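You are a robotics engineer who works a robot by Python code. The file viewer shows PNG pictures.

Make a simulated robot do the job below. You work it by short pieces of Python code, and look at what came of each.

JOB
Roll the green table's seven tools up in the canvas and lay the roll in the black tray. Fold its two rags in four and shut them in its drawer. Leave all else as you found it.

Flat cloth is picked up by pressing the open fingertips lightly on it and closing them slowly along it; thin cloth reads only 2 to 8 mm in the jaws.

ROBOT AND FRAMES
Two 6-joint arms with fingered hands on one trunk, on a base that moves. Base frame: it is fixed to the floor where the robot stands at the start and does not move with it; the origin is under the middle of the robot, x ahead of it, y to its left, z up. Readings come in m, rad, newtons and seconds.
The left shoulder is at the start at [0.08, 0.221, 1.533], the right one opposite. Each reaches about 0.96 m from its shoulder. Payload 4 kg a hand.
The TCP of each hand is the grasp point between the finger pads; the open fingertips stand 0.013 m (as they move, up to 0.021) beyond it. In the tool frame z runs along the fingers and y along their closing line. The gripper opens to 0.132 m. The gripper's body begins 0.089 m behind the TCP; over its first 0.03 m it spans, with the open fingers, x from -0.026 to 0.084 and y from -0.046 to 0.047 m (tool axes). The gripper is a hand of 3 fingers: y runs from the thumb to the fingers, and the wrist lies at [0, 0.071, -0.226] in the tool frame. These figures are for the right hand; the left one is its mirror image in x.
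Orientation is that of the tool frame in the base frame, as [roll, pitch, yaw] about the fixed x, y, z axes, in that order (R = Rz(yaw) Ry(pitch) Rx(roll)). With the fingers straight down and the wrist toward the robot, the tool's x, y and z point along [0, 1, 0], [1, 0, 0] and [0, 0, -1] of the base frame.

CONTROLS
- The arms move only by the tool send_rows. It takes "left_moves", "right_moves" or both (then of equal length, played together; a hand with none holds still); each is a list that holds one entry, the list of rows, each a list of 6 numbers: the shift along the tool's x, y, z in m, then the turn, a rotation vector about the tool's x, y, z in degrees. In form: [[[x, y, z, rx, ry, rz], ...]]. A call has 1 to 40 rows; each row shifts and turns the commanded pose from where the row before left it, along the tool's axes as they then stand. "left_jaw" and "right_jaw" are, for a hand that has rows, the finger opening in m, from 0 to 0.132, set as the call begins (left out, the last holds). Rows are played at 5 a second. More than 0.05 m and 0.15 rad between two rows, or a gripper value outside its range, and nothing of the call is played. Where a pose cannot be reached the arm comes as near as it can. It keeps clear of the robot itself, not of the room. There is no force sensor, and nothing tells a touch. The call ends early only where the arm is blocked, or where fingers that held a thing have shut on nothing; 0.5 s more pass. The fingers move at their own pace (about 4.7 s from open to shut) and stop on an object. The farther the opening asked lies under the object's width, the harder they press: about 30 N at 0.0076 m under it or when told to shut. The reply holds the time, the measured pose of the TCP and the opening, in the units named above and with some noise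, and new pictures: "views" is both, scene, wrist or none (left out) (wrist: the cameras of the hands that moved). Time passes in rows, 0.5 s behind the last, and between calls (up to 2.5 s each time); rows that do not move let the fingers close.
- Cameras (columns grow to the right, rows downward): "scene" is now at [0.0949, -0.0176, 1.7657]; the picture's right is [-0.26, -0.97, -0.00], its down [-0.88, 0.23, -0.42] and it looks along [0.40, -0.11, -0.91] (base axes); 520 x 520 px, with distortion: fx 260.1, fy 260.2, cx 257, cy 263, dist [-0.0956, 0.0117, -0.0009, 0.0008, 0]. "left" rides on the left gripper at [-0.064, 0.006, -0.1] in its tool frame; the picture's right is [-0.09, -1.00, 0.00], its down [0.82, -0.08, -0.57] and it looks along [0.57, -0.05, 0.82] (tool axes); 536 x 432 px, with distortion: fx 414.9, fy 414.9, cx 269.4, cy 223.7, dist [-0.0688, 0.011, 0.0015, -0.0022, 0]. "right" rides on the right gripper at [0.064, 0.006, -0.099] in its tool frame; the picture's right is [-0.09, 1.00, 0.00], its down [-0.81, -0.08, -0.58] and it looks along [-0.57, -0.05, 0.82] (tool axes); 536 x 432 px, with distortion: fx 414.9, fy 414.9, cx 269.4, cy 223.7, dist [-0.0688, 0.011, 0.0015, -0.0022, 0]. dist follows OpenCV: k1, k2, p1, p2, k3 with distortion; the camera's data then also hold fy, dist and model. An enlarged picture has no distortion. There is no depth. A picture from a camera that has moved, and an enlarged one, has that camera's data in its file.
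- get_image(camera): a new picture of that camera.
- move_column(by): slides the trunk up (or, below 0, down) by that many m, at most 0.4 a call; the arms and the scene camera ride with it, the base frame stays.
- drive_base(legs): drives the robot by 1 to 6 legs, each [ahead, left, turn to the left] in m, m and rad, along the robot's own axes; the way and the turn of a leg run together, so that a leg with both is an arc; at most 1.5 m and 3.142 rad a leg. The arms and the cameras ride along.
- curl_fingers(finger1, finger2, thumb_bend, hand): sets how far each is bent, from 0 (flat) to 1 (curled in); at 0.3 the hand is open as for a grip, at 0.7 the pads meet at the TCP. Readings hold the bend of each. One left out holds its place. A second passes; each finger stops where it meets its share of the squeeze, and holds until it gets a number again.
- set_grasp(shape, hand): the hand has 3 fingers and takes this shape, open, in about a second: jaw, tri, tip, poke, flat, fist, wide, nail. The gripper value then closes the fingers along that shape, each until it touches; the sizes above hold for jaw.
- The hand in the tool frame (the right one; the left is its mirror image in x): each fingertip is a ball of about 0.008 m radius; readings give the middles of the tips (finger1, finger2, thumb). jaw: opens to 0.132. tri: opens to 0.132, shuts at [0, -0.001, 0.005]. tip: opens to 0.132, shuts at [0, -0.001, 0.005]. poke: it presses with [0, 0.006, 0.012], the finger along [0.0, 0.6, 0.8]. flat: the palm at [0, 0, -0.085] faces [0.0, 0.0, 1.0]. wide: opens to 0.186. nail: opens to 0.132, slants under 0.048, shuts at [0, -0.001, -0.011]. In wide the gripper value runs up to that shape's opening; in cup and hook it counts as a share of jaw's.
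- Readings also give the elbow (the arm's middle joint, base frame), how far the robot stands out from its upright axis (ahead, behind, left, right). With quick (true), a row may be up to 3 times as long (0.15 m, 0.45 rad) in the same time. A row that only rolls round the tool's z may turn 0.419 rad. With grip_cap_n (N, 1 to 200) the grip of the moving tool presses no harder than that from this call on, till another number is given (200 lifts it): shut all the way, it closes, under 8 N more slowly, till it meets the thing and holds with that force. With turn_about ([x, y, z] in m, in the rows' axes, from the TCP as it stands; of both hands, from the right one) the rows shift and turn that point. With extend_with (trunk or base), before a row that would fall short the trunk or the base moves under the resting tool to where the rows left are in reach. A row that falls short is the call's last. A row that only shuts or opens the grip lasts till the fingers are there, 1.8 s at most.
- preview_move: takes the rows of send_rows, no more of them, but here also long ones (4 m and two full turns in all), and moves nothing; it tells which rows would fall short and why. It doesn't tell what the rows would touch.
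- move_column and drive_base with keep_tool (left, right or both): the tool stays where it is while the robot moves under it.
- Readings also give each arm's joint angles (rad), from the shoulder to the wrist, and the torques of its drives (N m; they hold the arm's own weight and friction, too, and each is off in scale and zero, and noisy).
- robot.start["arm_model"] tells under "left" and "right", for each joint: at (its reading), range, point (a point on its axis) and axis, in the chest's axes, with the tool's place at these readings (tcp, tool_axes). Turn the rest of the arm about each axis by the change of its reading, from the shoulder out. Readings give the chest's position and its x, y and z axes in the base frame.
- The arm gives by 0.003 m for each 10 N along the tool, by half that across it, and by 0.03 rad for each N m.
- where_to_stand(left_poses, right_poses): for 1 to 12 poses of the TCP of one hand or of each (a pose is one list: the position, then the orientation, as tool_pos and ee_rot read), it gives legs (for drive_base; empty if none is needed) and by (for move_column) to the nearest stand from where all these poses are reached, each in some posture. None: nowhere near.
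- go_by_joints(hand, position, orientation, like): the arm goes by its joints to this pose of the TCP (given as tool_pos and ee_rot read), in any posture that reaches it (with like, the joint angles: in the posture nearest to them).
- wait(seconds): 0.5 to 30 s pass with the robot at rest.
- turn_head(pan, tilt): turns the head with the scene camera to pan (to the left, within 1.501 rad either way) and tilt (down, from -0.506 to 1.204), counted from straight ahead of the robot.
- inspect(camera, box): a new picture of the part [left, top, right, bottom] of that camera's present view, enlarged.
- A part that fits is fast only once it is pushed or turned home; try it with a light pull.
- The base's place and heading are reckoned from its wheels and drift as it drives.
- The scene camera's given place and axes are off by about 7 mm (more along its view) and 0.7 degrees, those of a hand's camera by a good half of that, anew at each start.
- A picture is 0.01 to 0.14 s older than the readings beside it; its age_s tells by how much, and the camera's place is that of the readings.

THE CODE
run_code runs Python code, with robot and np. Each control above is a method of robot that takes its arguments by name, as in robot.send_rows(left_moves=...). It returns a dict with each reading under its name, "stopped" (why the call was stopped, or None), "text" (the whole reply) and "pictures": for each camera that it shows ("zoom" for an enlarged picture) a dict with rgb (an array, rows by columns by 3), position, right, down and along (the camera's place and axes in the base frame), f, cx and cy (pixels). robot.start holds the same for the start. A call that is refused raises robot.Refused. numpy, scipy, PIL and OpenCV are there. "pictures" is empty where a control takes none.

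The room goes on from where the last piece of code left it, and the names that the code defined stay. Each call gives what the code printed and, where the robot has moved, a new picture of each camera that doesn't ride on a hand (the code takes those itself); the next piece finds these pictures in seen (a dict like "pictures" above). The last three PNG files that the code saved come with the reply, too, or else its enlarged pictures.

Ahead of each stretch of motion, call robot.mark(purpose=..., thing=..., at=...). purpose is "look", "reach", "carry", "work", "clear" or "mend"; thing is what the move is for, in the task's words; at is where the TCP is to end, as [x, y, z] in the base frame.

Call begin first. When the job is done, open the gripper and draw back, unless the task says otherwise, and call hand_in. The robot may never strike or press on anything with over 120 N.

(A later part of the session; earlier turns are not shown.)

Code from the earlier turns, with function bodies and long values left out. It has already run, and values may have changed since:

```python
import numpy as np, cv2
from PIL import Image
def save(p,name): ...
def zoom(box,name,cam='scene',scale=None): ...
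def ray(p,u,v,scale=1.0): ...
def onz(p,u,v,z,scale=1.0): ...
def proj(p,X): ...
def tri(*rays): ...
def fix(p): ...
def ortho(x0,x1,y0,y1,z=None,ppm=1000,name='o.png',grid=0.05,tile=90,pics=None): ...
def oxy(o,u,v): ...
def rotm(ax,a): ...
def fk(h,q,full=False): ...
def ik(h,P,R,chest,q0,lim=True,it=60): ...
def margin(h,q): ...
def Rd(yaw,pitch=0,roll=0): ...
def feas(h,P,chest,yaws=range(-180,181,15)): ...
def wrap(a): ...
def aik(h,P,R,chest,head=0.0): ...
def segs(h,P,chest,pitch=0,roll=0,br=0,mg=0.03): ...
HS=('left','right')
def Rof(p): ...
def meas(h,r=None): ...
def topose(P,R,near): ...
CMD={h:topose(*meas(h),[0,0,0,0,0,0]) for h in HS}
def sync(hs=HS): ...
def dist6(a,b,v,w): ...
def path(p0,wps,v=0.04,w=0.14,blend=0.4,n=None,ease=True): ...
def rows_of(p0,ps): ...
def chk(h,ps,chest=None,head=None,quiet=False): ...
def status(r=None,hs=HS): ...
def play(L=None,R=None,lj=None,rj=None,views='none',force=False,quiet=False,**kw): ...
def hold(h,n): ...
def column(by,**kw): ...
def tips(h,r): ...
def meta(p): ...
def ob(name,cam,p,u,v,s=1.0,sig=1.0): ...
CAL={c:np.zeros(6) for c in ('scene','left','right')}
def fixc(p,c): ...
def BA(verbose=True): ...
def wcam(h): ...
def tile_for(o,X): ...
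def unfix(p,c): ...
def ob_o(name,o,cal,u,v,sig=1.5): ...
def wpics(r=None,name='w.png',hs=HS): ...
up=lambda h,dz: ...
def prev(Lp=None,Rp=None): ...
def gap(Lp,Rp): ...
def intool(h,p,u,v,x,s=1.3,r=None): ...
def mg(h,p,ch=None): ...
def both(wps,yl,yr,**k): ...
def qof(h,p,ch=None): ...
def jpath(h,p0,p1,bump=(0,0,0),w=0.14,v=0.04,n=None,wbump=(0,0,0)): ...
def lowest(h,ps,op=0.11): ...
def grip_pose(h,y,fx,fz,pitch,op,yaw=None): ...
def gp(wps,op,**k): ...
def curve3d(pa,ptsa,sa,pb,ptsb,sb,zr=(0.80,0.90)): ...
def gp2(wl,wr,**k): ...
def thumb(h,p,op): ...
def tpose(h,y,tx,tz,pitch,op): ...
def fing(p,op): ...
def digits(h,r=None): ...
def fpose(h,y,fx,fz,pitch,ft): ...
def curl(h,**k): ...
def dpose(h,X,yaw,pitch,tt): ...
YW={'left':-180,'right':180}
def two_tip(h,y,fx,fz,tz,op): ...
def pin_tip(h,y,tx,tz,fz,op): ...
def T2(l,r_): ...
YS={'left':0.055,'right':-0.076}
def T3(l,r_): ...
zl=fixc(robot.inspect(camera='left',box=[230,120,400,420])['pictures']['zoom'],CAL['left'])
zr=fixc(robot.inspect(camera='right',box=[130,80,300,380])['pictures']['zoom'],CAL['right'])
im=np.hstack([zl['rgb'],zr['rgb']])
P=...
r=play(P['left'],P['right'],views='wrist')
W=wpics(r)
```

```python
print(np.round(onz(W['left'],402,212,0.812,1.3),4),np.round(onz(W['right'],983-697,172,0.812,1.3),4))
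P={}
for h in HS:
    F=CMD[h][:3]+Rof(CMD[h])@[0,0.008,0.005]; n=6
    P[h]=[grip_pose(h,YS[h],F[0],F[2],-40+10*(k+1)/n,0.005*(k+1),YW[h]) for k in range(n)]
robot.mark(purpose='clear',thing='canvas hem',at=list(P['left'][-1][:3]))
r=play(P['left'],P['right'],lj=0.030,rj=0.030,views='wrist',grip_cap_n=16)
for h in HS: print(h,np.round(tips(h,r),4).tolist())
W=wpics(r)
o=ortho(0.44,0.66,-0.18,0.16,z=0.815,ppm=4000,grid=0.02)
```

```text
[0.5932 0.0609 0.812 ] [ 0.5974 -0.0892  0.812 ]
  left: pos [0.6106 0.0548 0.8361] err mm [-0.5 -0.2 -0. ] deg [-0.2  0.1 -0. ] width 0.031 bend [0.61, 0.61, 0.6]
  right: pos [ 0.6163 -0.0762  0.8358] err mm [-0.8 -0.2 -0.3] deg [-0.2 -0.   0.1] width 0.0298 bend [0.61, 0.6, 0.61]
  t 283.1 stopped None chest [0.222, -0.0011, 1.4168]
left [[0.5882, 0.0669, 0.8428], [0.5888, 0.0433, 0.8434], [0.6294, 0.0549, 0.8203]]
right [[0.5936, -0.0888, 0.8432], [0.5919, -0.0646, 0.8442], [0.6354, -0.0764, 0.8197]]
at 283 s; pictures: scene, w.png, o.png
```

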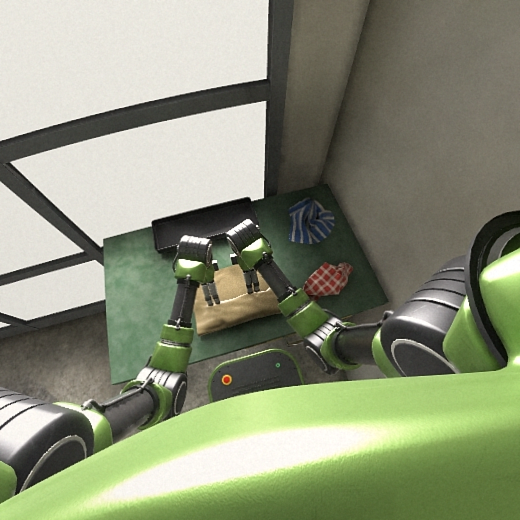

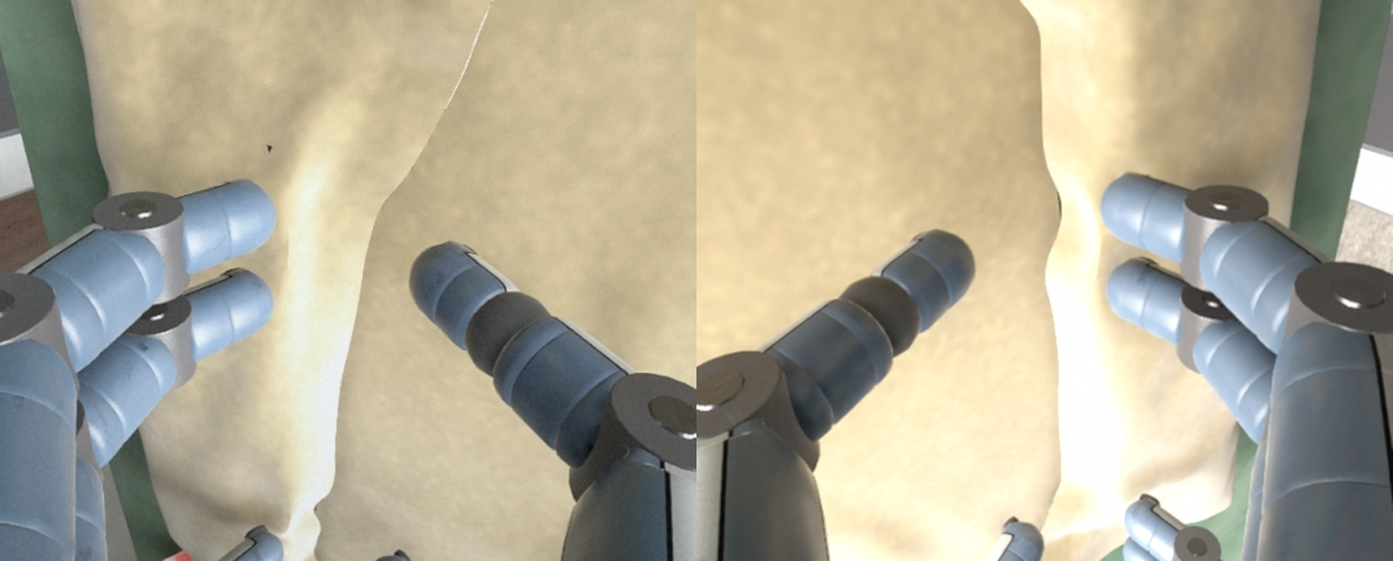

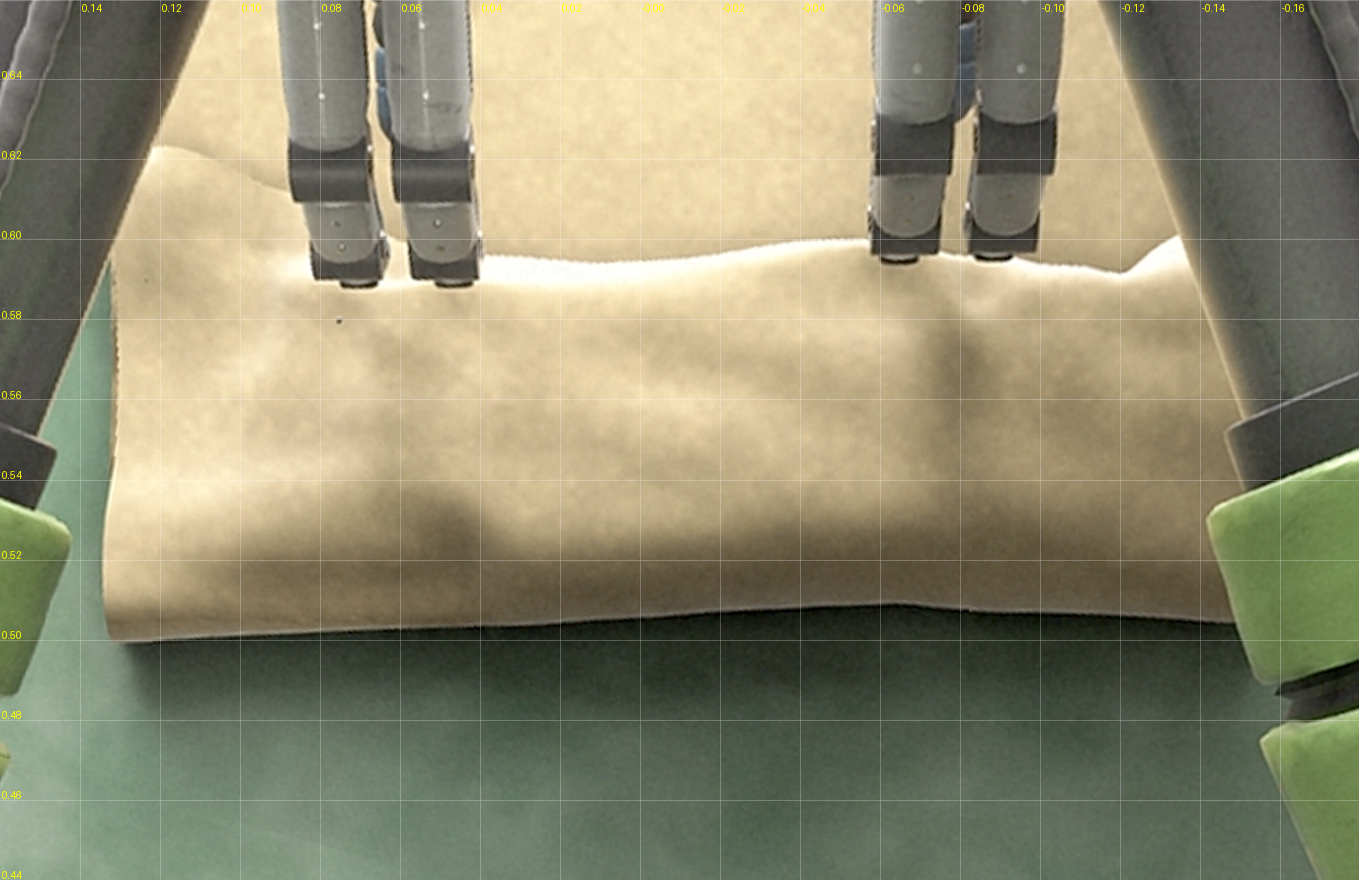

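```python
for nm,pl,pr in [('flap',(0.705,0.085,0.815,90,0,0),(0.715,-0.10,0.815,-90,0,0)),
 ('flap roll-30',(0.705,0.085,0.83,90,0,30),(0.715,-0.10,0.83,-90,0,-30)),
 ('flap roll+30',(0.705,0.085,0.83,90,0,-30),(0.715,-0.10,0.83,-90,0,30)),
 ('rear0',(0.49,0.085,0.83,90,0,0),(0.49,-0.10,0.83,-90,0,0)),
 ('rear a',(0.49,0.085,0.83,90,0,45),(0.49,-0.10,0.83,-90,0,-45)),
 ('rear b',(0.49,0.085,0.83,90,0,-45),(0.49,-0.10,0.83,-90,0,45)),
 ('ends',(0.55,0.125,0.825,90,25,0),(0.55,-0.145,0.825,-90,25,0)),
 ('tray0',(0.915,0.165,0.89,90,0,0),(0.915,-0.10,0.89,-90,0,0)),
 ('tray a',(0.925,0.165,0.89,90,10,25),(0.925,-0.10,0.89,-90,10,-25)),
 ('tray b',(0.925,0.165,0.89,90,10,-25),(0.925,-0.10,0.89,-90,10,25)),
 ('tray low a',(0.89,0.165,0.84,90,10,25),(0.89,-0.10,0.84,-90,10,-25)),
 ('tray low b',(0.89,0.165,0.84,90,10,-25),(0.89,-0.10,0.84,-90,10,25))]:
    pl=np.array(pl,float);pr=np.array(pr,float)
    print(nm,mg('left',pl),mg('right',pr),'zL',np.round(Rof(pl)[:,2],2),'zR',np.round(Rof(pr)[:,2],2),round(lowest('left',[pl])['xmax'],3))
```

```text
flap 0.47 0.44 zL [ 0.  0. -1.] zR [ 0.  0. -1.] 0.795
flap roll-30 0.18 0.17 zL [-0.5   0.   -0.87] zR [-0.5  -0.   -0.87] 0.883
flap roll+30 0.72 0.73 zL [ 0.5  -0.   -0.87] zR [ 0.5   0.   -0.87] 0.733
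rear0 0.43 0.43 zL [ 0.  0. -1.] zR [ 0.  0. -1.] 0.58
rear a 0.03 -0.0 zL [-0.71  0.   -0.71] zR [-0.71 -0.   -0.71] 0.715
rear b 0.1 0.32 zL [ 0.71 -0.   -0.71] zR [ 0.71  0.   -0.71] 0.51
ends 0.23 0.16 zL [-0.   -0.42 -0.91] zR [-0.    0.42 -0.91] 0.64
tray0 0.43 0.51 zL [ 0.  0. -1.] zR [ 0.  0. -1.] 1.005
tray a None None zL [-0.42 -0.16 -0.89] zR [-0.42  0.16 -0.89] 1.086
tray b 0.65 0.74 zL [ 0.42 -0.16 -0.89] zR [ 0.42  0.16 -0.89] 0.964
tray low a None None zL [-0.42 -0.16 -0.89] zR [-0.42  0.16 -0.89] 1.051
tray low b 0.7 0.8 zL [ 0.42 -0.16 -0.89] zR [ 0.42  0.16 -0.89] 0.929
at 283 s; pictures: none, as the robot has not moved
```

```python
A={'left':np.array([0.655,0.085,0.89,-175,-15,0.]),'right':np.array([0.66,-0.105,0.89,175,-15,0.])}
B={'left':np.array([0.692,0.094,0.855,90,0,0.]),'right':np.array([0.703,-0.112,0.855,-90,0,0.])}
P={}
for h,s in (('left',1),('right',-1)):
    P[h]=path(CMD[h],[tuple(A[h])],v=0.03,n=4)
J={h:jpath(h,A[h],B[h],bump=(0,s*0.07,0.05),w=0.145,v=0.045) for h,s in (('left',1),('right',-1))}
n=max(len(J[h]) for h in HS)
J={h:jpath(h,A[h],B[h],bump=(0,s*0.07,0.05),w=0.145,v=0.045,n=n) for h,s in (('left',1),('right',-1))}
for h in HS:
    P[h]=P[h]+J[h]; chk(h,P[h]); print(lowest(h,P[h],0.04)); print(np.round(np.array(P[h])[::4],3))
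gap(P['left'],P['right']); print(prev(P['left'],P['right']))
```

```text
chk left: 39 rows, min margin 0.27 at row 31 [  0.685   0.139   0.895  53.404 -19.458 -27.844], max joint step 0.18
{'zmin': array([0.82 , 0.84 , 0.86 , 0.87 , 0.875, 0.88 , 0.883, 0.886, 0.888, 0.889, 0.89 , 0.891, 0.891, 0.891, 0.887, 0.884, 0.88 , 0.877, 0.875, 0.873,
       0.872, 0.872, 0.872, 0.874, 0.876, 0.878, 0.881, 0.881, 0.88 , 0.878, 0.876, 0.874, 0.871, 0.868, 0.864, 0.86 , 0.855, 0.848, 0.842]), 'xmax': np.float64(0.7820000309596573), 'ymin': np.float64(-0.004398211075731781)}
[[   0.618    0.06     0.845 -179.167  -27.5      0.   ]
 [   0.656    0.093    0.895 -172.153  -15.587    2.193]
 [   0.66     0.123    0.912 -149.23   -24.565   17.101]
 [   0.664    0.142    0.92  -124.674  -38.916   24.691]
 [   0.669    0.154    0.924  -91.751  -53.784   19.011]
 [   0.673    0.159    0.923  -40.801  -59.981   -7.433]
 [   0.677    0.158    0.917    6.637  -50.202  -30.677]
 [   0.682    0.15     0.906   36.159  -32.746  -33.716]
 [   0.686    0.135    0.891   58.908  -15.395  -24.786]
 [   0.69     0.111    0.869   81.302   -2.735   -7.913]]
  chk right: 39 rows, min margin 0.23 at row 0 [  0.624  -0.081   0.845 179.167 -27.5     0.   ], max joint step 0.18
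{'zmin': array([0.82 , 0.84 , 0.86 , 0.87 , 0.875, 0.88 , 0.883, 0.886, 0.888, 0.889, 0.89 , 0.891, 0.891, 0.891, 0.887, 0.884, 0.88 , 0.877, 0.875, 0.873,
       0.872, 0.872, 0.872, 0.874, 0.875, 0.878, 0.881, 0.881, 0.88 , 0.878, 0.876, 0.874, 0.871, 0.868, 0.864, 0.86 , 0.855, 0.848, 0.842]), 'xmax': np.float64(0.7930000307079124), 'ymin': np.float64(-0.3735816900432209)}
[[  0.624  -0.081   0.845 179.167 -27.5     0.   ]
 [  0.661  -0.113   0.895 172.154 -15.582  -2.196]
 [  0.666  -0.143   0.912 149.243 -24.539 -17.141]
 [  0.671  -0.162   0.92  124.725 -38.901 -24.79 ]
 [  0.676  -0.173   0.924  91.871 -53.826 -19.186]
 [  0.681  -0.178   0.923  40.829 -60.099   7.363]
 [  0.686  -0.177   0.917  -6.75  -50.305  30.77 ]
 [  0.691  -0.168   0.907 -36.256 -32.799  33.816]
 [  0.696  -0.153   0.891 -58.96  -15.407  24.854]
 [  0.701  -0.129   0.869 -81.316  -2.732   7.934]]
  hands gap min 0.012 at row 0
True
at 283 s; pictures: scene
```

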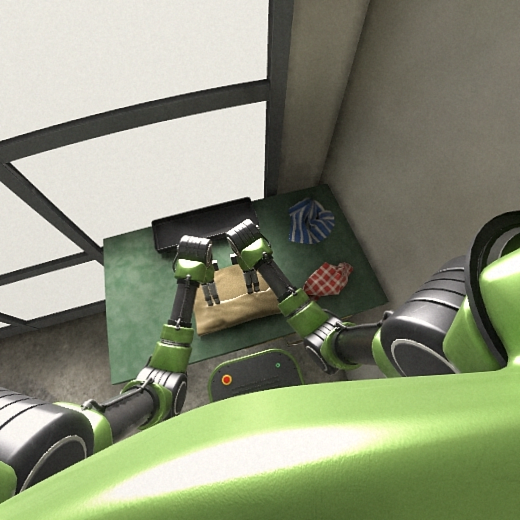

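```python
robot.mark(purpose='reach',thing='canvas flap',at=[0.692,0.094,0.815])
r=play(P['left'],P['right'],lj=0.038,rj=0.038,views='wrist')
W=wpics(r)
o=ortho(0.44,0.80,-0.22,0.20,z=0.803,ppm=3000,grid=0.02)
```

```text
left: pos [0.6913 0.0939 0.8557] err mm [-0.7 -0.1  0.7] deg [-0.1 -0.2  0.2] width 0.0384 bend [0.58, 0.58, 0.58]
  right: pos [ 0.7021 -0.1114  0.8554] err mm [-0.9  0.6  0.4] deg [-0.2 -0.   0. ] width 0.0369 bend [0.59, 0.59, 0.59]
  t 291.5 stopped None chest [0.2221, -0.001, 1.4168]
at 292 s; pictures: scene, w.png, o.png
```

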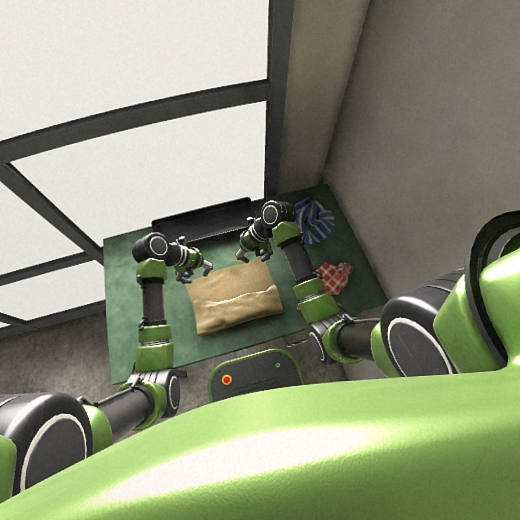

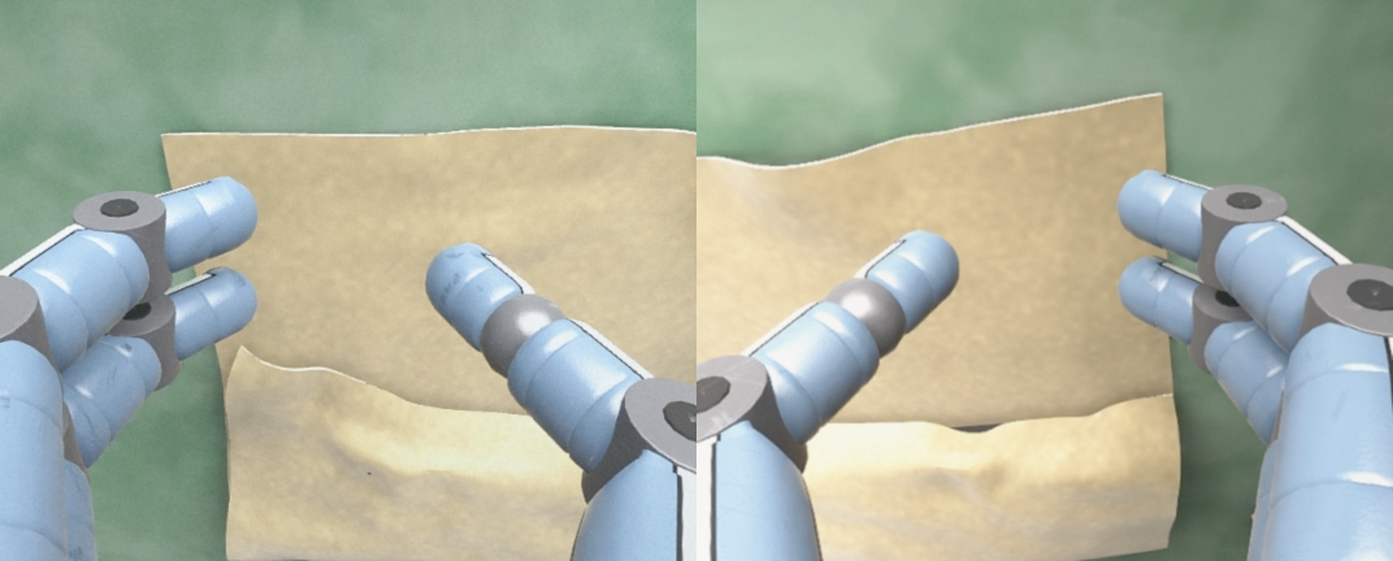

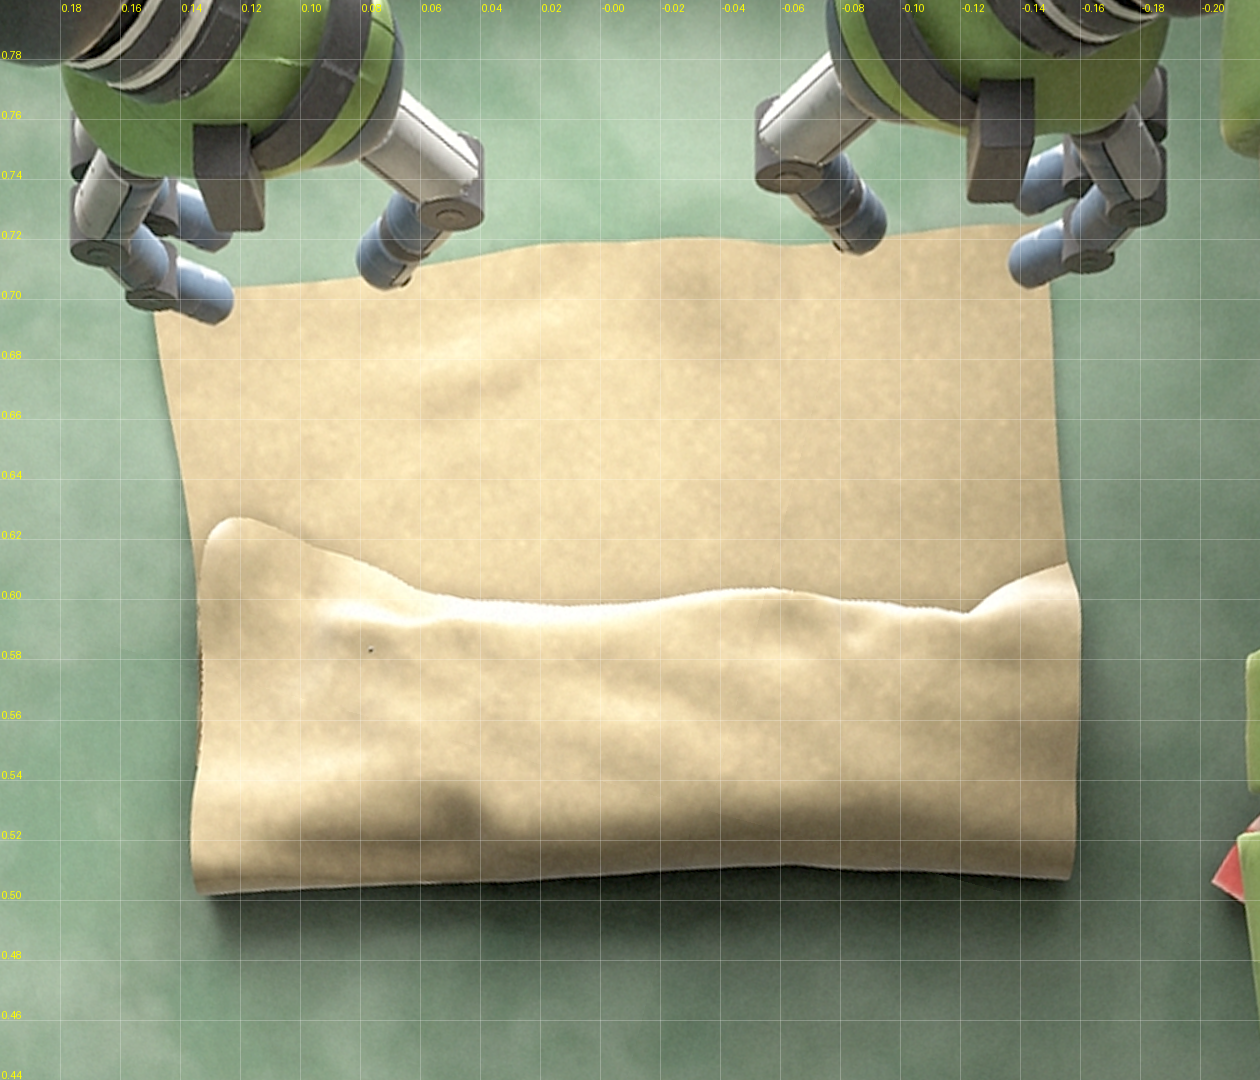

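```python
for h,pts,ox in (('left',[(163,135),(300,135),(430,133),(560,127)],0),('right',[(1162,95),(1050,112),(920,137),(780,168)],697)):
    print(h,[np.round(onz(W[h],u-ox,v,0.803,1.3)[:2],3).tolist() for u,v in pts])
G={'left':np.array([0.686,0.090,0.8138,90,0,0.]),'right':np.array([0.704,-0.111,0.8138,-90,0,0.])}
P={h:path(CMD[h],[tuple(G[h]+[0,0,0.008,0,0,0])+(0.018,),tuple(G[h])+(0.005,)],n=5) for h in HS}
r=play(P['left'],P['right'])
P={h:path(CMD[h],[tuple(G[h]+[0,-s*0.017,0.0003,0,0,0])],n=8,ease=False) for h,s in (('left',1),('right',-1))}
robot.mark(purpose='reach',thing='canvas flap (pinch)',at=list(P['left'][-1][:3]))
r=play(P['left'],P['right'],lj=0.0,rj=0.0,views='wrist',grip_cap_n=7)
W=wpics(r)
```

```text
left [[0.702, 0.148], [0.705, 0.108], [0.71, 0.07], [0.716, 0.033]]
right [[0.724, -0.148], [0.722, -0.116], [0.718, -0.077], [0.713, -0.031]]
  left: pos [0.6858 0.09   0.8152] err mm [-0.2  0.   1.4] deg [-0.1 -0.4  0.1] width 0.0387 bend [0.58, 0.58, 0.58]
  right: pos [ 0.7038 -0.1109  0.8151] err mm [-0.2  0.1  1.3] deg [-0.2 -0.1  0.1] width 0.0372 bend [0.59, 0.59, 0.59]
  t 292.9 stopped None chest [0.2217, -0.001, 1.4169]
  left: pos [0.6859 0.0742 0.8162] err mm [-0.1  1.2  2.1] deg [-0.2 -0.3  0.1] width 0.0 bend [0.71, 0.71, 0.7]
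  right: pos [ 0.7037 -0.0931  0.8155] err mm [-0.3  0.9  1.4] deg [ 0.  -0.2  0.1] width 0.0 bend [0.71, 0.71, 0.7]
  t 295.1 stopped None chest [0.2209, -0.0005, 1.4168]
at 295 s; pictures: scene, w.png
```

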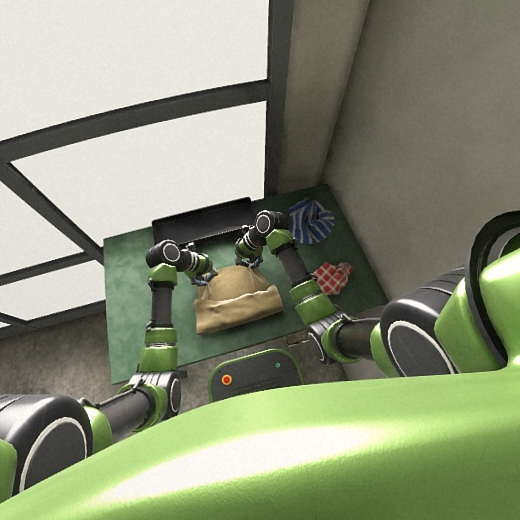

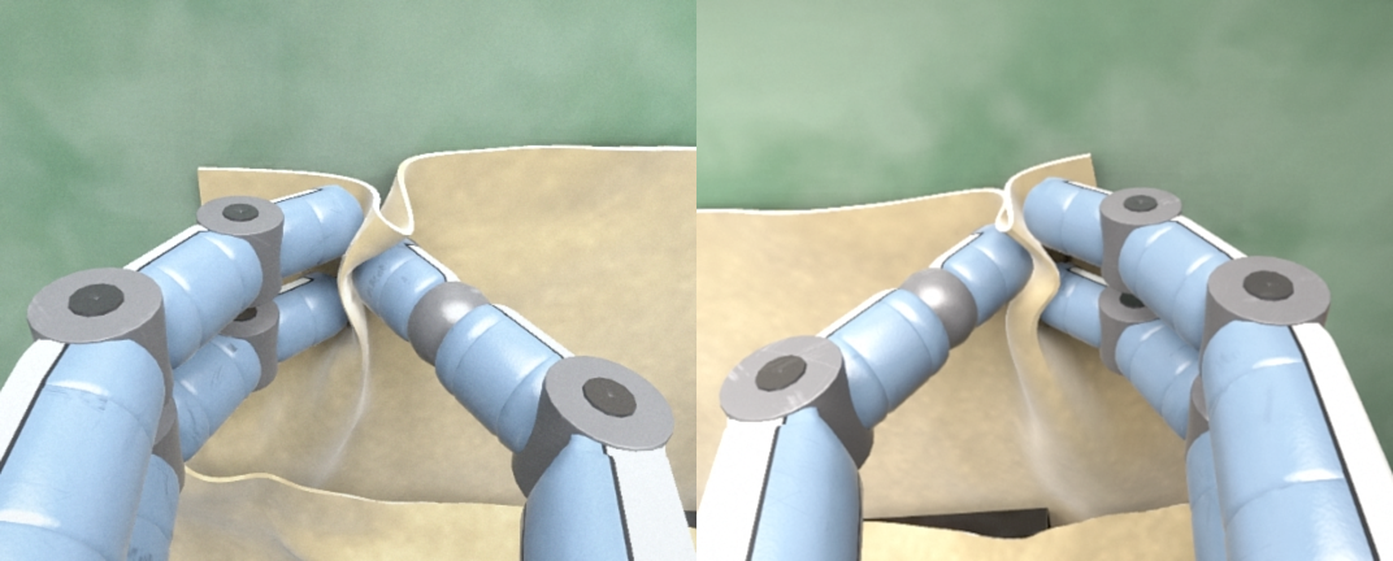

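```python
S={'left':1,'right':-1}; YW={'left':90,'right':-90}; YS={'left':0.076,'right':-0.097}
def apose(h,ax,az,lean,y=None,pitch=0):
    """pose with the near fingertip (where the strand leaves) at (ax,az); lean>0: hand leans toward the robot"""
    R=Rd(YW[h],pitch,-S[h]*lean); off=np.array([S[h]*0.012,0,0.005]); 
    o=R@off
    return np.r_[ax-o[0],YS[h] if y is None else y,az-o[2],YW[h],pitch,-S[h]*lean]
print(apose('left',0.6,0.85,0),apose('right',0.6,0.85,45))
wp={'left':[(0.664,0.835,10),(0.645,0.862,28),(0.626,0.880,40),(0.626,0.895,42)],'right':[(0.682,0.838,10),(0.657,0.873,28),(0.633,0.894,40),(0.632,0.910,42)]}
P={h:path(CMD[h],[tuple(apose(h,*w))+(0.014 if k<3 else 0.006,) for k,w in enumerate(wp[h])],n=13) for h in HS}
print(len(P['left']),len(P['right']),prev(P['left'],P['right']))
robot.mark(purpose='work',thing='canvas flap (roll it over the bundle)',at=list(P['left'][-1][:3]))
r=play(P['left'],P['right'],lj=0.0,rj=0.0,views='wrist',grip_cap_n=18)
W=wpics(r)
o=ortho(0.44,0.80,-0.22,0.20,z=0.803,ppm=3000,grid=0.02)
```

```text
[ 0.612  0.076  0.855 90.     0.     0.   ] [  0.6049  -0.097    0.862  -90.       0.      45.    ]
13 13 True
  left: pos [0.6299 0.0761 0.9067] err mm [-1.7  0.1 -0. ] deg [ 0.2 -0.3 -0.2] width 0.0 bend [0.71, 0.71, 0.7]
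  right: pos [ 0.6358 -0.097   0.9213] err mm [-1.8  0.  -0.4] deg [-0.1 -0.1  0.2] width 0.0 bend [0.71, 0.72, 0.7]
  t 298.8 stopped None chest [0.2199, -0.001, 1.4167]
at 299 s; pictures: scene, w.png, o.png
```

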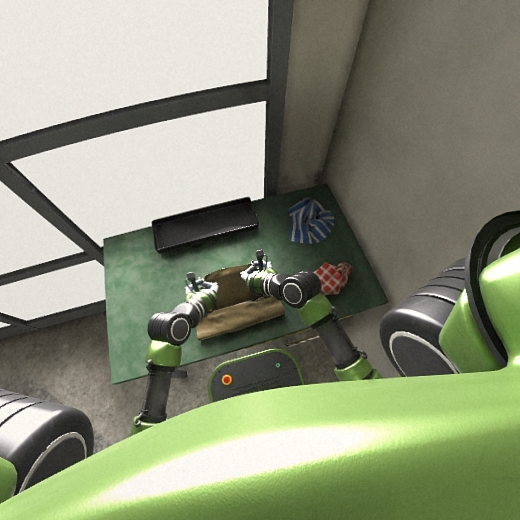

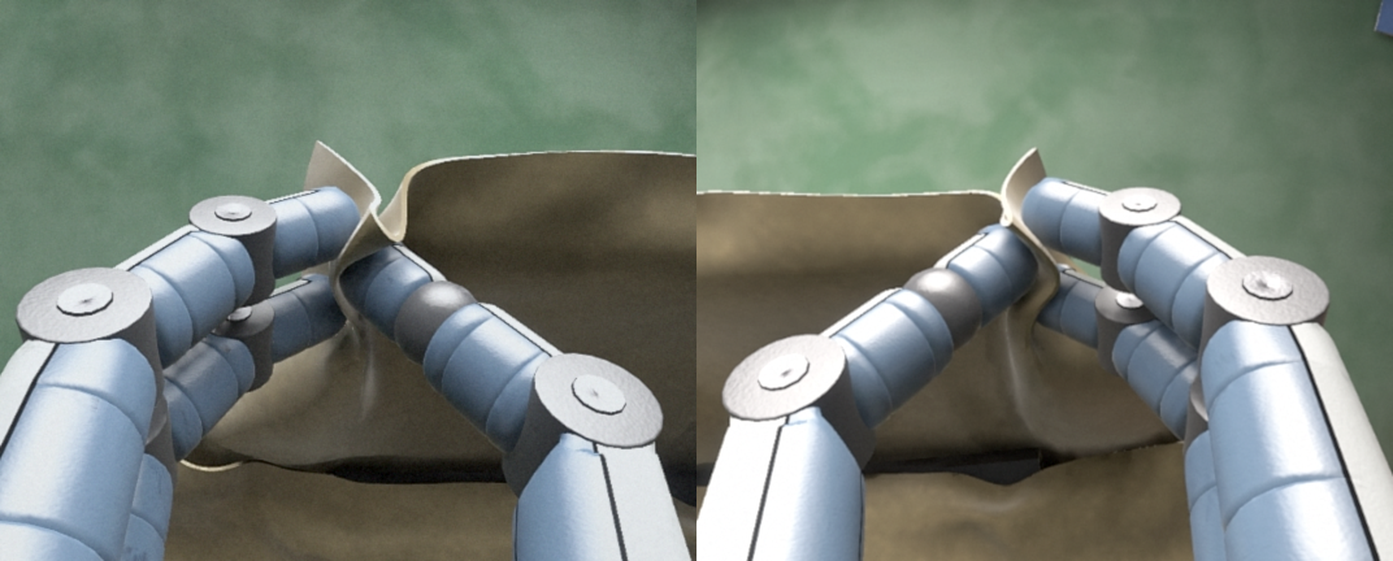

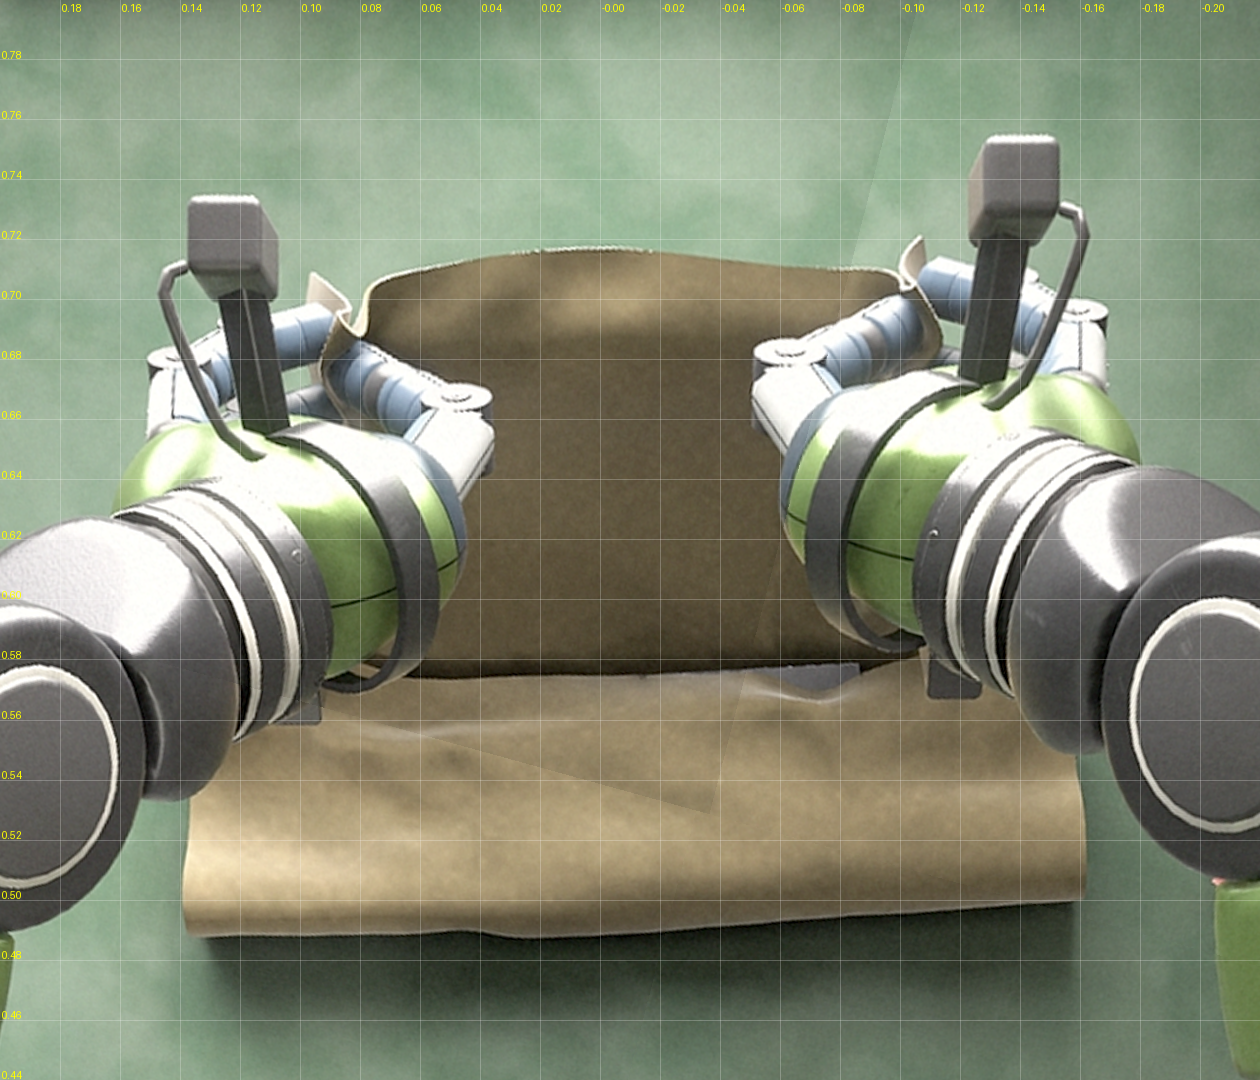

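```python
wp={'left':[(0.655,0.872,30),(0.685,0.832,12),(0.715,0.816,3),(0.752,0.8125,0)],'right':[(0.665,0.882,30),(0.697,0.835,12),(0.725,0.816,3),(0.760,0.8125,0)]}
P={h:path(CMD[h],[tuple(apose(h,*w))+(0.018 if k<2 else 0.012,) for k,w in enumerate(wp[h])],n=15) for h in HS}
print(len(P['left']),len(P['right']),prev(P['left'],P['right']))
robot.mark(purpose='mend',thing='canvas flap (lay it back)',at=list(P['left'][-1][:3]))
r=play(P['left'],P['right'],quiet=True)
P={h:path(CMD[h],[tuple(CMD[h]+[0,S[h]*0.016,0.004,0,0,0])],n=6,ease=False) for h in HS}
for h in HS: P[h]+=path(P[h][-1],[(0.73,S[h]*0.115-0.01,0.885,YW[h],0,0,0.025),(0.66,S[h]*0.15-0.01,0.89,YW[h],10,0,0.03)],n=7)
robot.mark(purpose='reach',thing='canvas hem',at=[0.62,0.13,0.82])
r=play(P['left'],P['right'],lj=0.04,rj=0.04,views='wrist')
W=wpics(r)
o=ortho(0.44,0.84,-0.22,0.20,z=0.803,ppm=2800,grid=0.02)
```

```text
15 15 True
  left: pos [0.6597 0.1403 0.8897] err mm [-0.3  0.3 -0.3] deg [-0.  -0.1  0.1] width 0.0406 bend [0.58, 0.58, 0.58]
  right: pos [ 0.6596 -0.16    0.8889] err mm [-0.4  0.  -1.1] deg [ 0.  -0.4  0.1] width 0.0394 bend [0.58, 0.58, 0.58]
  t 305.8 stopped None chest [0.2221, -0.001, 1.4168]
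at 306 s; pictures: scene, w.png, o.png
```

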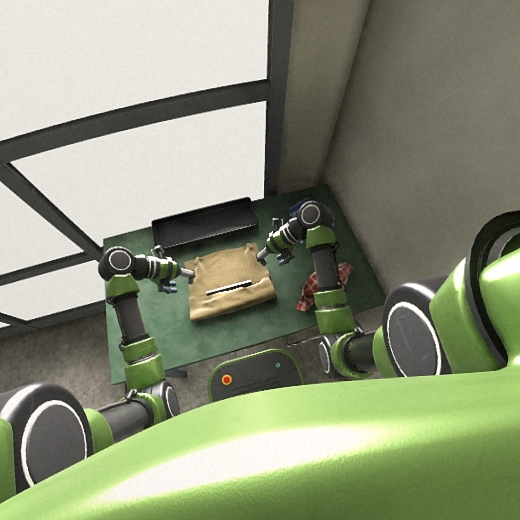

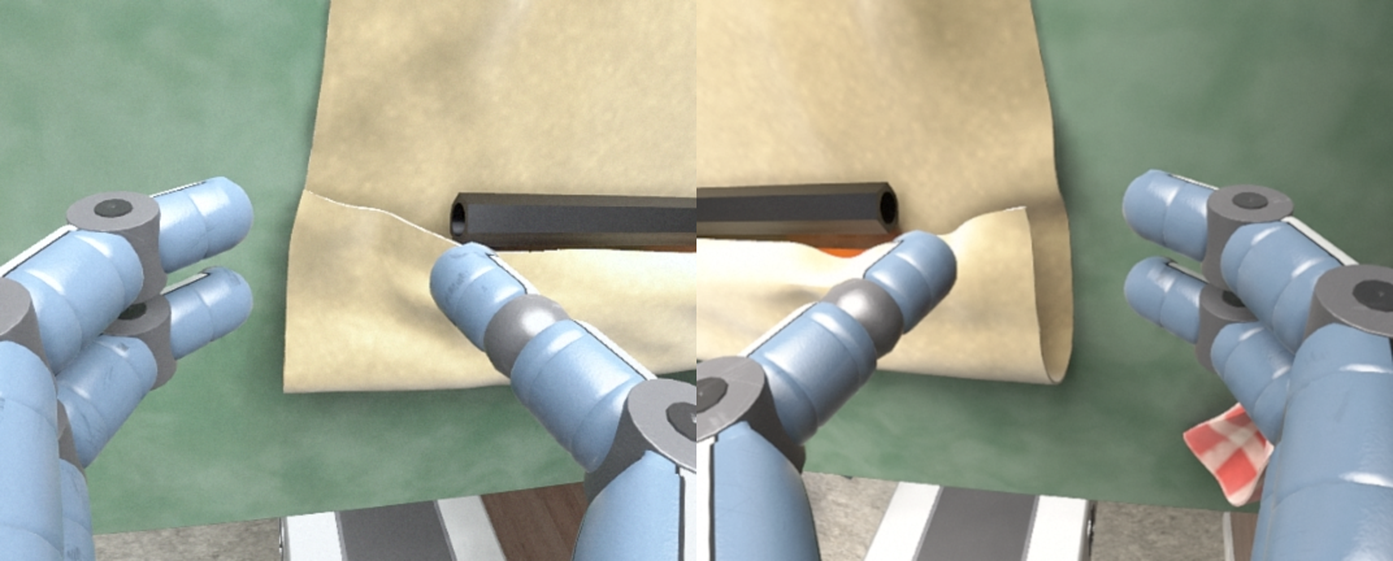

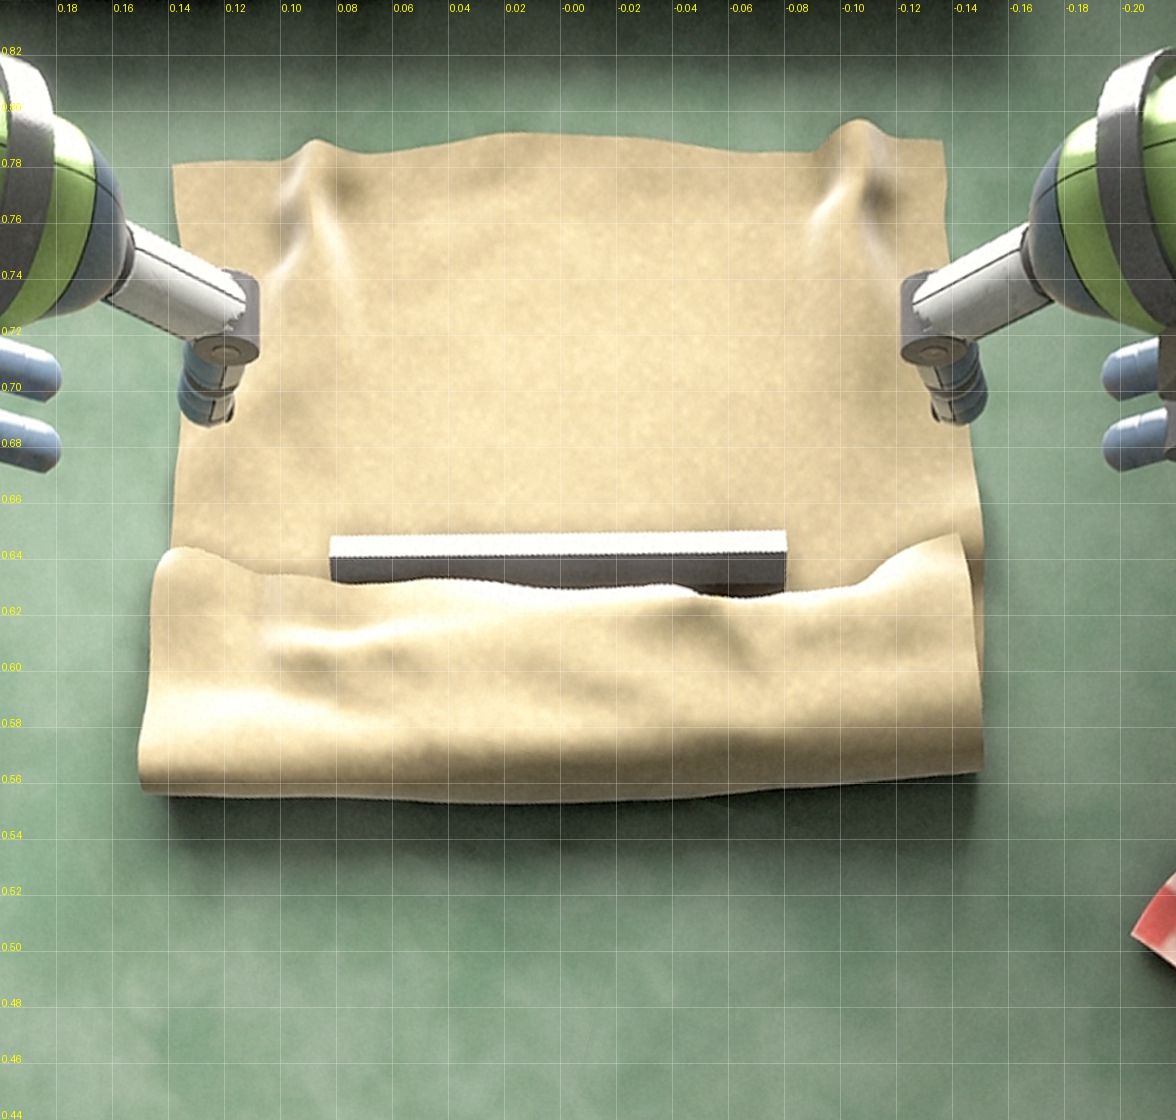

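```python
SC=fix(robot.get_image(camera='scene')['pictures']['scene']); C0=np.array(SC['position']); print(C0)
def oray(O,u,v):
    X=np.array([O['x1']-v/O['ppm'],O['y1']-u/O['ppm'],O['z']]); C=np.array(O['pics'][0]['position']); d=X-C; return C,d/np.linalg.norm(d)
def TO(O,ouv,h,uv,Wp=None):
    Wp=Wp or W; X,e=tri(oray(O,*ouv),ray(Wp[h],uv[0]-(697 if h=='right' else 0),uv[1],1.3)); return np.round(X,4),np.round(e,4)
print('L corner',TO(o,(165,552),'left',(305,190)))
print('R corner',TO(o,(958,534),'right',(1025,207)))
print('L rear',TO(o,(140,785),'left',(284,390)))
print('R rear',TO(o,(982,768),'right',(1056,383)))
def curveO(O,opts,h,wpts,Wp=None):
    Wp=Wp or W; B=np.array(wpts,float)-[697 if h=='right' else 0,0]; B=np.concatenate([np.linspace(B[i],B[i+1],40) for i in range(len(B)-1)]); out=[]
    for u,v in opts:
        C,d=oray(O,u,v); zs=np.linspace(0.80,0.87,141); X=C+np.outer((zs-C[2])/d[2],d); uv=(proj(Wp[h],X)+.5)*1.3-.5
        dd=np.linalg.norm(uv[:,None]-B[None],axis=2).min(1); i=dd.argmin(); out.append(np.r_[X[i],dd[i]])
    return np.round(out,4)
print(curveO(o,[(153,590),(150,640),(149,690),(140,740)],'left',[(305,190),(293,235),(287,290),(285,340),(284,390)]))
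print(curveO(o,[(968,580),(973,640),(978,700),(982,750)],'right',[(1025,207),(1032,260),(1038,320),(1043,365),(1056,383)]))
```

```text
[ 0.3169 -0.0158  1.6604]
L corner (array([0.6422, 0.1398, 0.8055]), array([0.0009, 0.0009]))
R corner (array([ 0.6419, -0.1398,  0.8215]), array([0.0004, 0.0004]))
L rear (array([0.5548, 0.1461, 0.8206]), array([0.0005, 0.0005]))
R rear (array([ 0.5593, -0.1464,  0.8258]), array([0.0007, 0.0007]))
[[0.6258 0.1436 0.8125 0.2726]
 [0.6083 0.1447 0.812  0.4022]
 [0.5907 0.1451 0.812  0.2407]
 [0.5697 0.1461 0.823  0.4965]]
[[ 0.6238 -0.142   0.8275  0.2337]
 [ 0.6013 -0.143   0.8325  0.6079]
 [ 0.5793 -0.1441  0.8365  0.2355]
 [ 0.5641 -0.1465  0.83    0.4362]]
at 306 s; pictures: none, as the robot has not moved
```

```python
print(curveO(o,[(210,557),(255,574),(300,577),(340,583),(420,579),(480,583),(540,589)],'left',[(305,190),(335,203),(375,210),(410,225),(450,242),(500,249),(560,250),(630,249),(695,252)]))
print(curveO(o,[(925,541),(890,557),(860,586),(800,592),(750,598),(700,595),(660,585),(600,588)],'right',[(1025,207),(980,213),(950,232),(900,243),(860,256),(830,255),(790,243),(740,240),(700,238)]))
zl=fixc(robot.inspect(camera='left',box=[200,120,536,330])['pictures']['zoom'],CAL['left'])
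zr=fixc(robot.inspect(camera='right',box=[0,110,336,320])['pictures']['zoom'],CAL['right'])
im=np.hstack([zl['rgb'],zr['rgb']]); im=(255*(im/255.)**1.8).astype(np.uint8); Image.fromarray(im).resize((int(im.shape[1]*1.7),int(im.shape[0]*1.7)),Image.LANCZOS).save('c.png')
```

```text
[[0.6386 0.1239 0.8095 0.2662]
 [0.6337 0.1084 0.8065 0.2652]
 [0.6295 0.0913 0.815  0.318 ]
 [0.6263 0.0769 0.818  0.5558]
 [0.6262 0.0485 0.822  0.5772]
 [0.6254 0.0277 0.8205 0.2743]
 [0.6242 0.0067 0.818  0.4975]]
[[ 0.6399 -0.128   0.821   0.3186]
 [ 0.6345 -0.1158  0.8205  0.3007]
 [ 0.6269 -0.106   0.8135  0.366 ]
 [ 0.6233 -0.0845  0.8175  0.3863]
 [ 0.6199 -0.0668  0.821   0.3523]
 [ 0.6213 -0.0493  0.82    0.5391]
 [ 0.625  -0.0353  0.8195  0.5601]
 [ 0.6247 -0.0143  0.8175  0.2575]]
at 306 s; pictures: c.png
```

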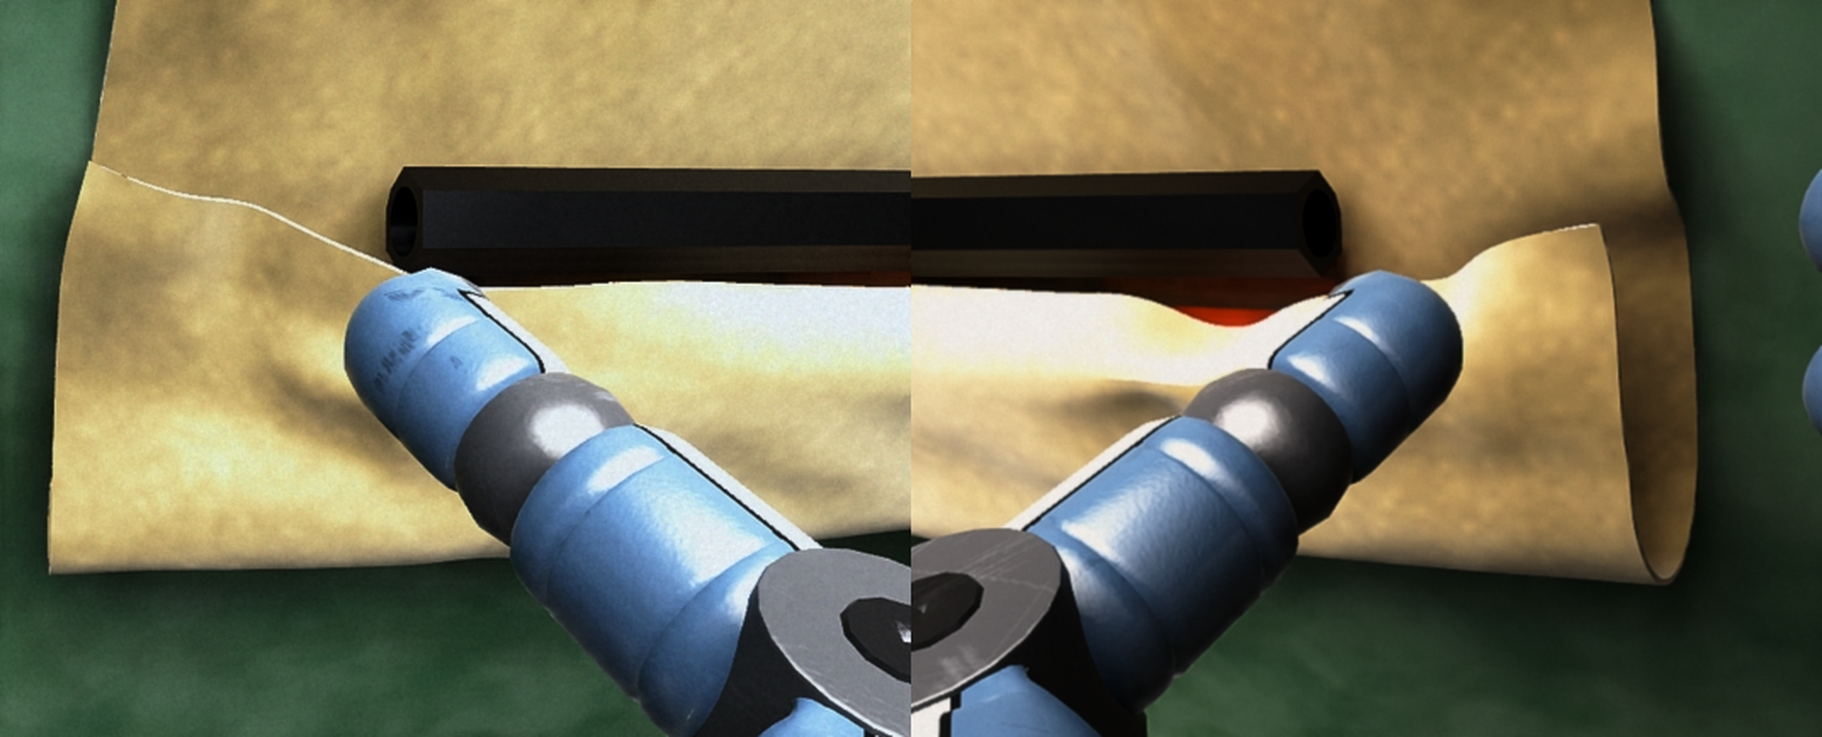

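```python
def epose(h,x,fy,fz,pitch,op,lean=0):
    """crosswise hand; middle of the two finger tips at (x,fy,fz)"""
    R=Rd(YW[h],pitch,-S[h]*lean); return np.r_[np.array([x,fy,fz])-R@np.array([0,op/2+0.008,0.005]),YW[h],pitch,-S[h]*lean]
G={'left':epose('left',0.612,0.162,0.8097,28,0.036),'right':epose('right',0.612,-0.163,0.818,28,0.036)}
P={h:path(CMD[h],[tuple(G[h]+[0.005,S[h]*0.004,0.022,0,-3,0])+(0.025,),tuple(G[h])+(0.01,)],n=6) for h in HS}
for h in HS: chk(h,P[h])
print(G,prev(P['left'],P['right']))
robot.mark(purpose='mend',thing='canvas hem (pinch its ends)',at=list(G['left'][:3]))
r=play(P['left'],P['right'],lj=0.036,rj=0.036,views='wrist')
for h in HS: print(h,np.round(tips(h,r),4).tolist())
W=wpics(r)
```

```text
chk left: 6 rows, min margin 0.18 at row 2 [ 0.62   0.145  0.851 90.    23.939  0.   ], max joint step 0.09
  chk right: 6 rows, min margin 0.16 at row 0 [  0.652  -0.157   0.884 -90.     12.897   0.   ], max joint step 0.09
{'left': array([ 0.612 ,  0.1414,  0.8263, 90.    , 28.    ,  0.    ]), 'right': array([  0.612 ,  -0.1424,   0.8346, -90.    ,  28.    ,   0.    ])} True
  left: pos [0.6118 0.1417 0.8263] err mm [-0.2  0.3 -0. ] deg [ 0.   0.2 -0.1] width 0.0357 bend [0.59, 0.59, 0.59]
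  right: pos [ 0.6112 -0.143   0.834 ] err mm [-0.8 -0.6 -0.6] deg [-0.   0.1  0.2] width 0.0363 bend [0.59, 0.59, 0.59]
  t 307.7 stopped None chest [0.2215, -0.001, 1.4168]
left [[0.6242, 0.1614, 0.8095], [0.6, 0.1623, 0.8097], [0.6127, 0.1158, 0.8357]]
right [[0.6235, -0.1636, 0.8167], [0.599, -0.1631, 0.817], [0.6115, -0.117, 0.8428]]
at 308 s; pictures: scene, w.png
```

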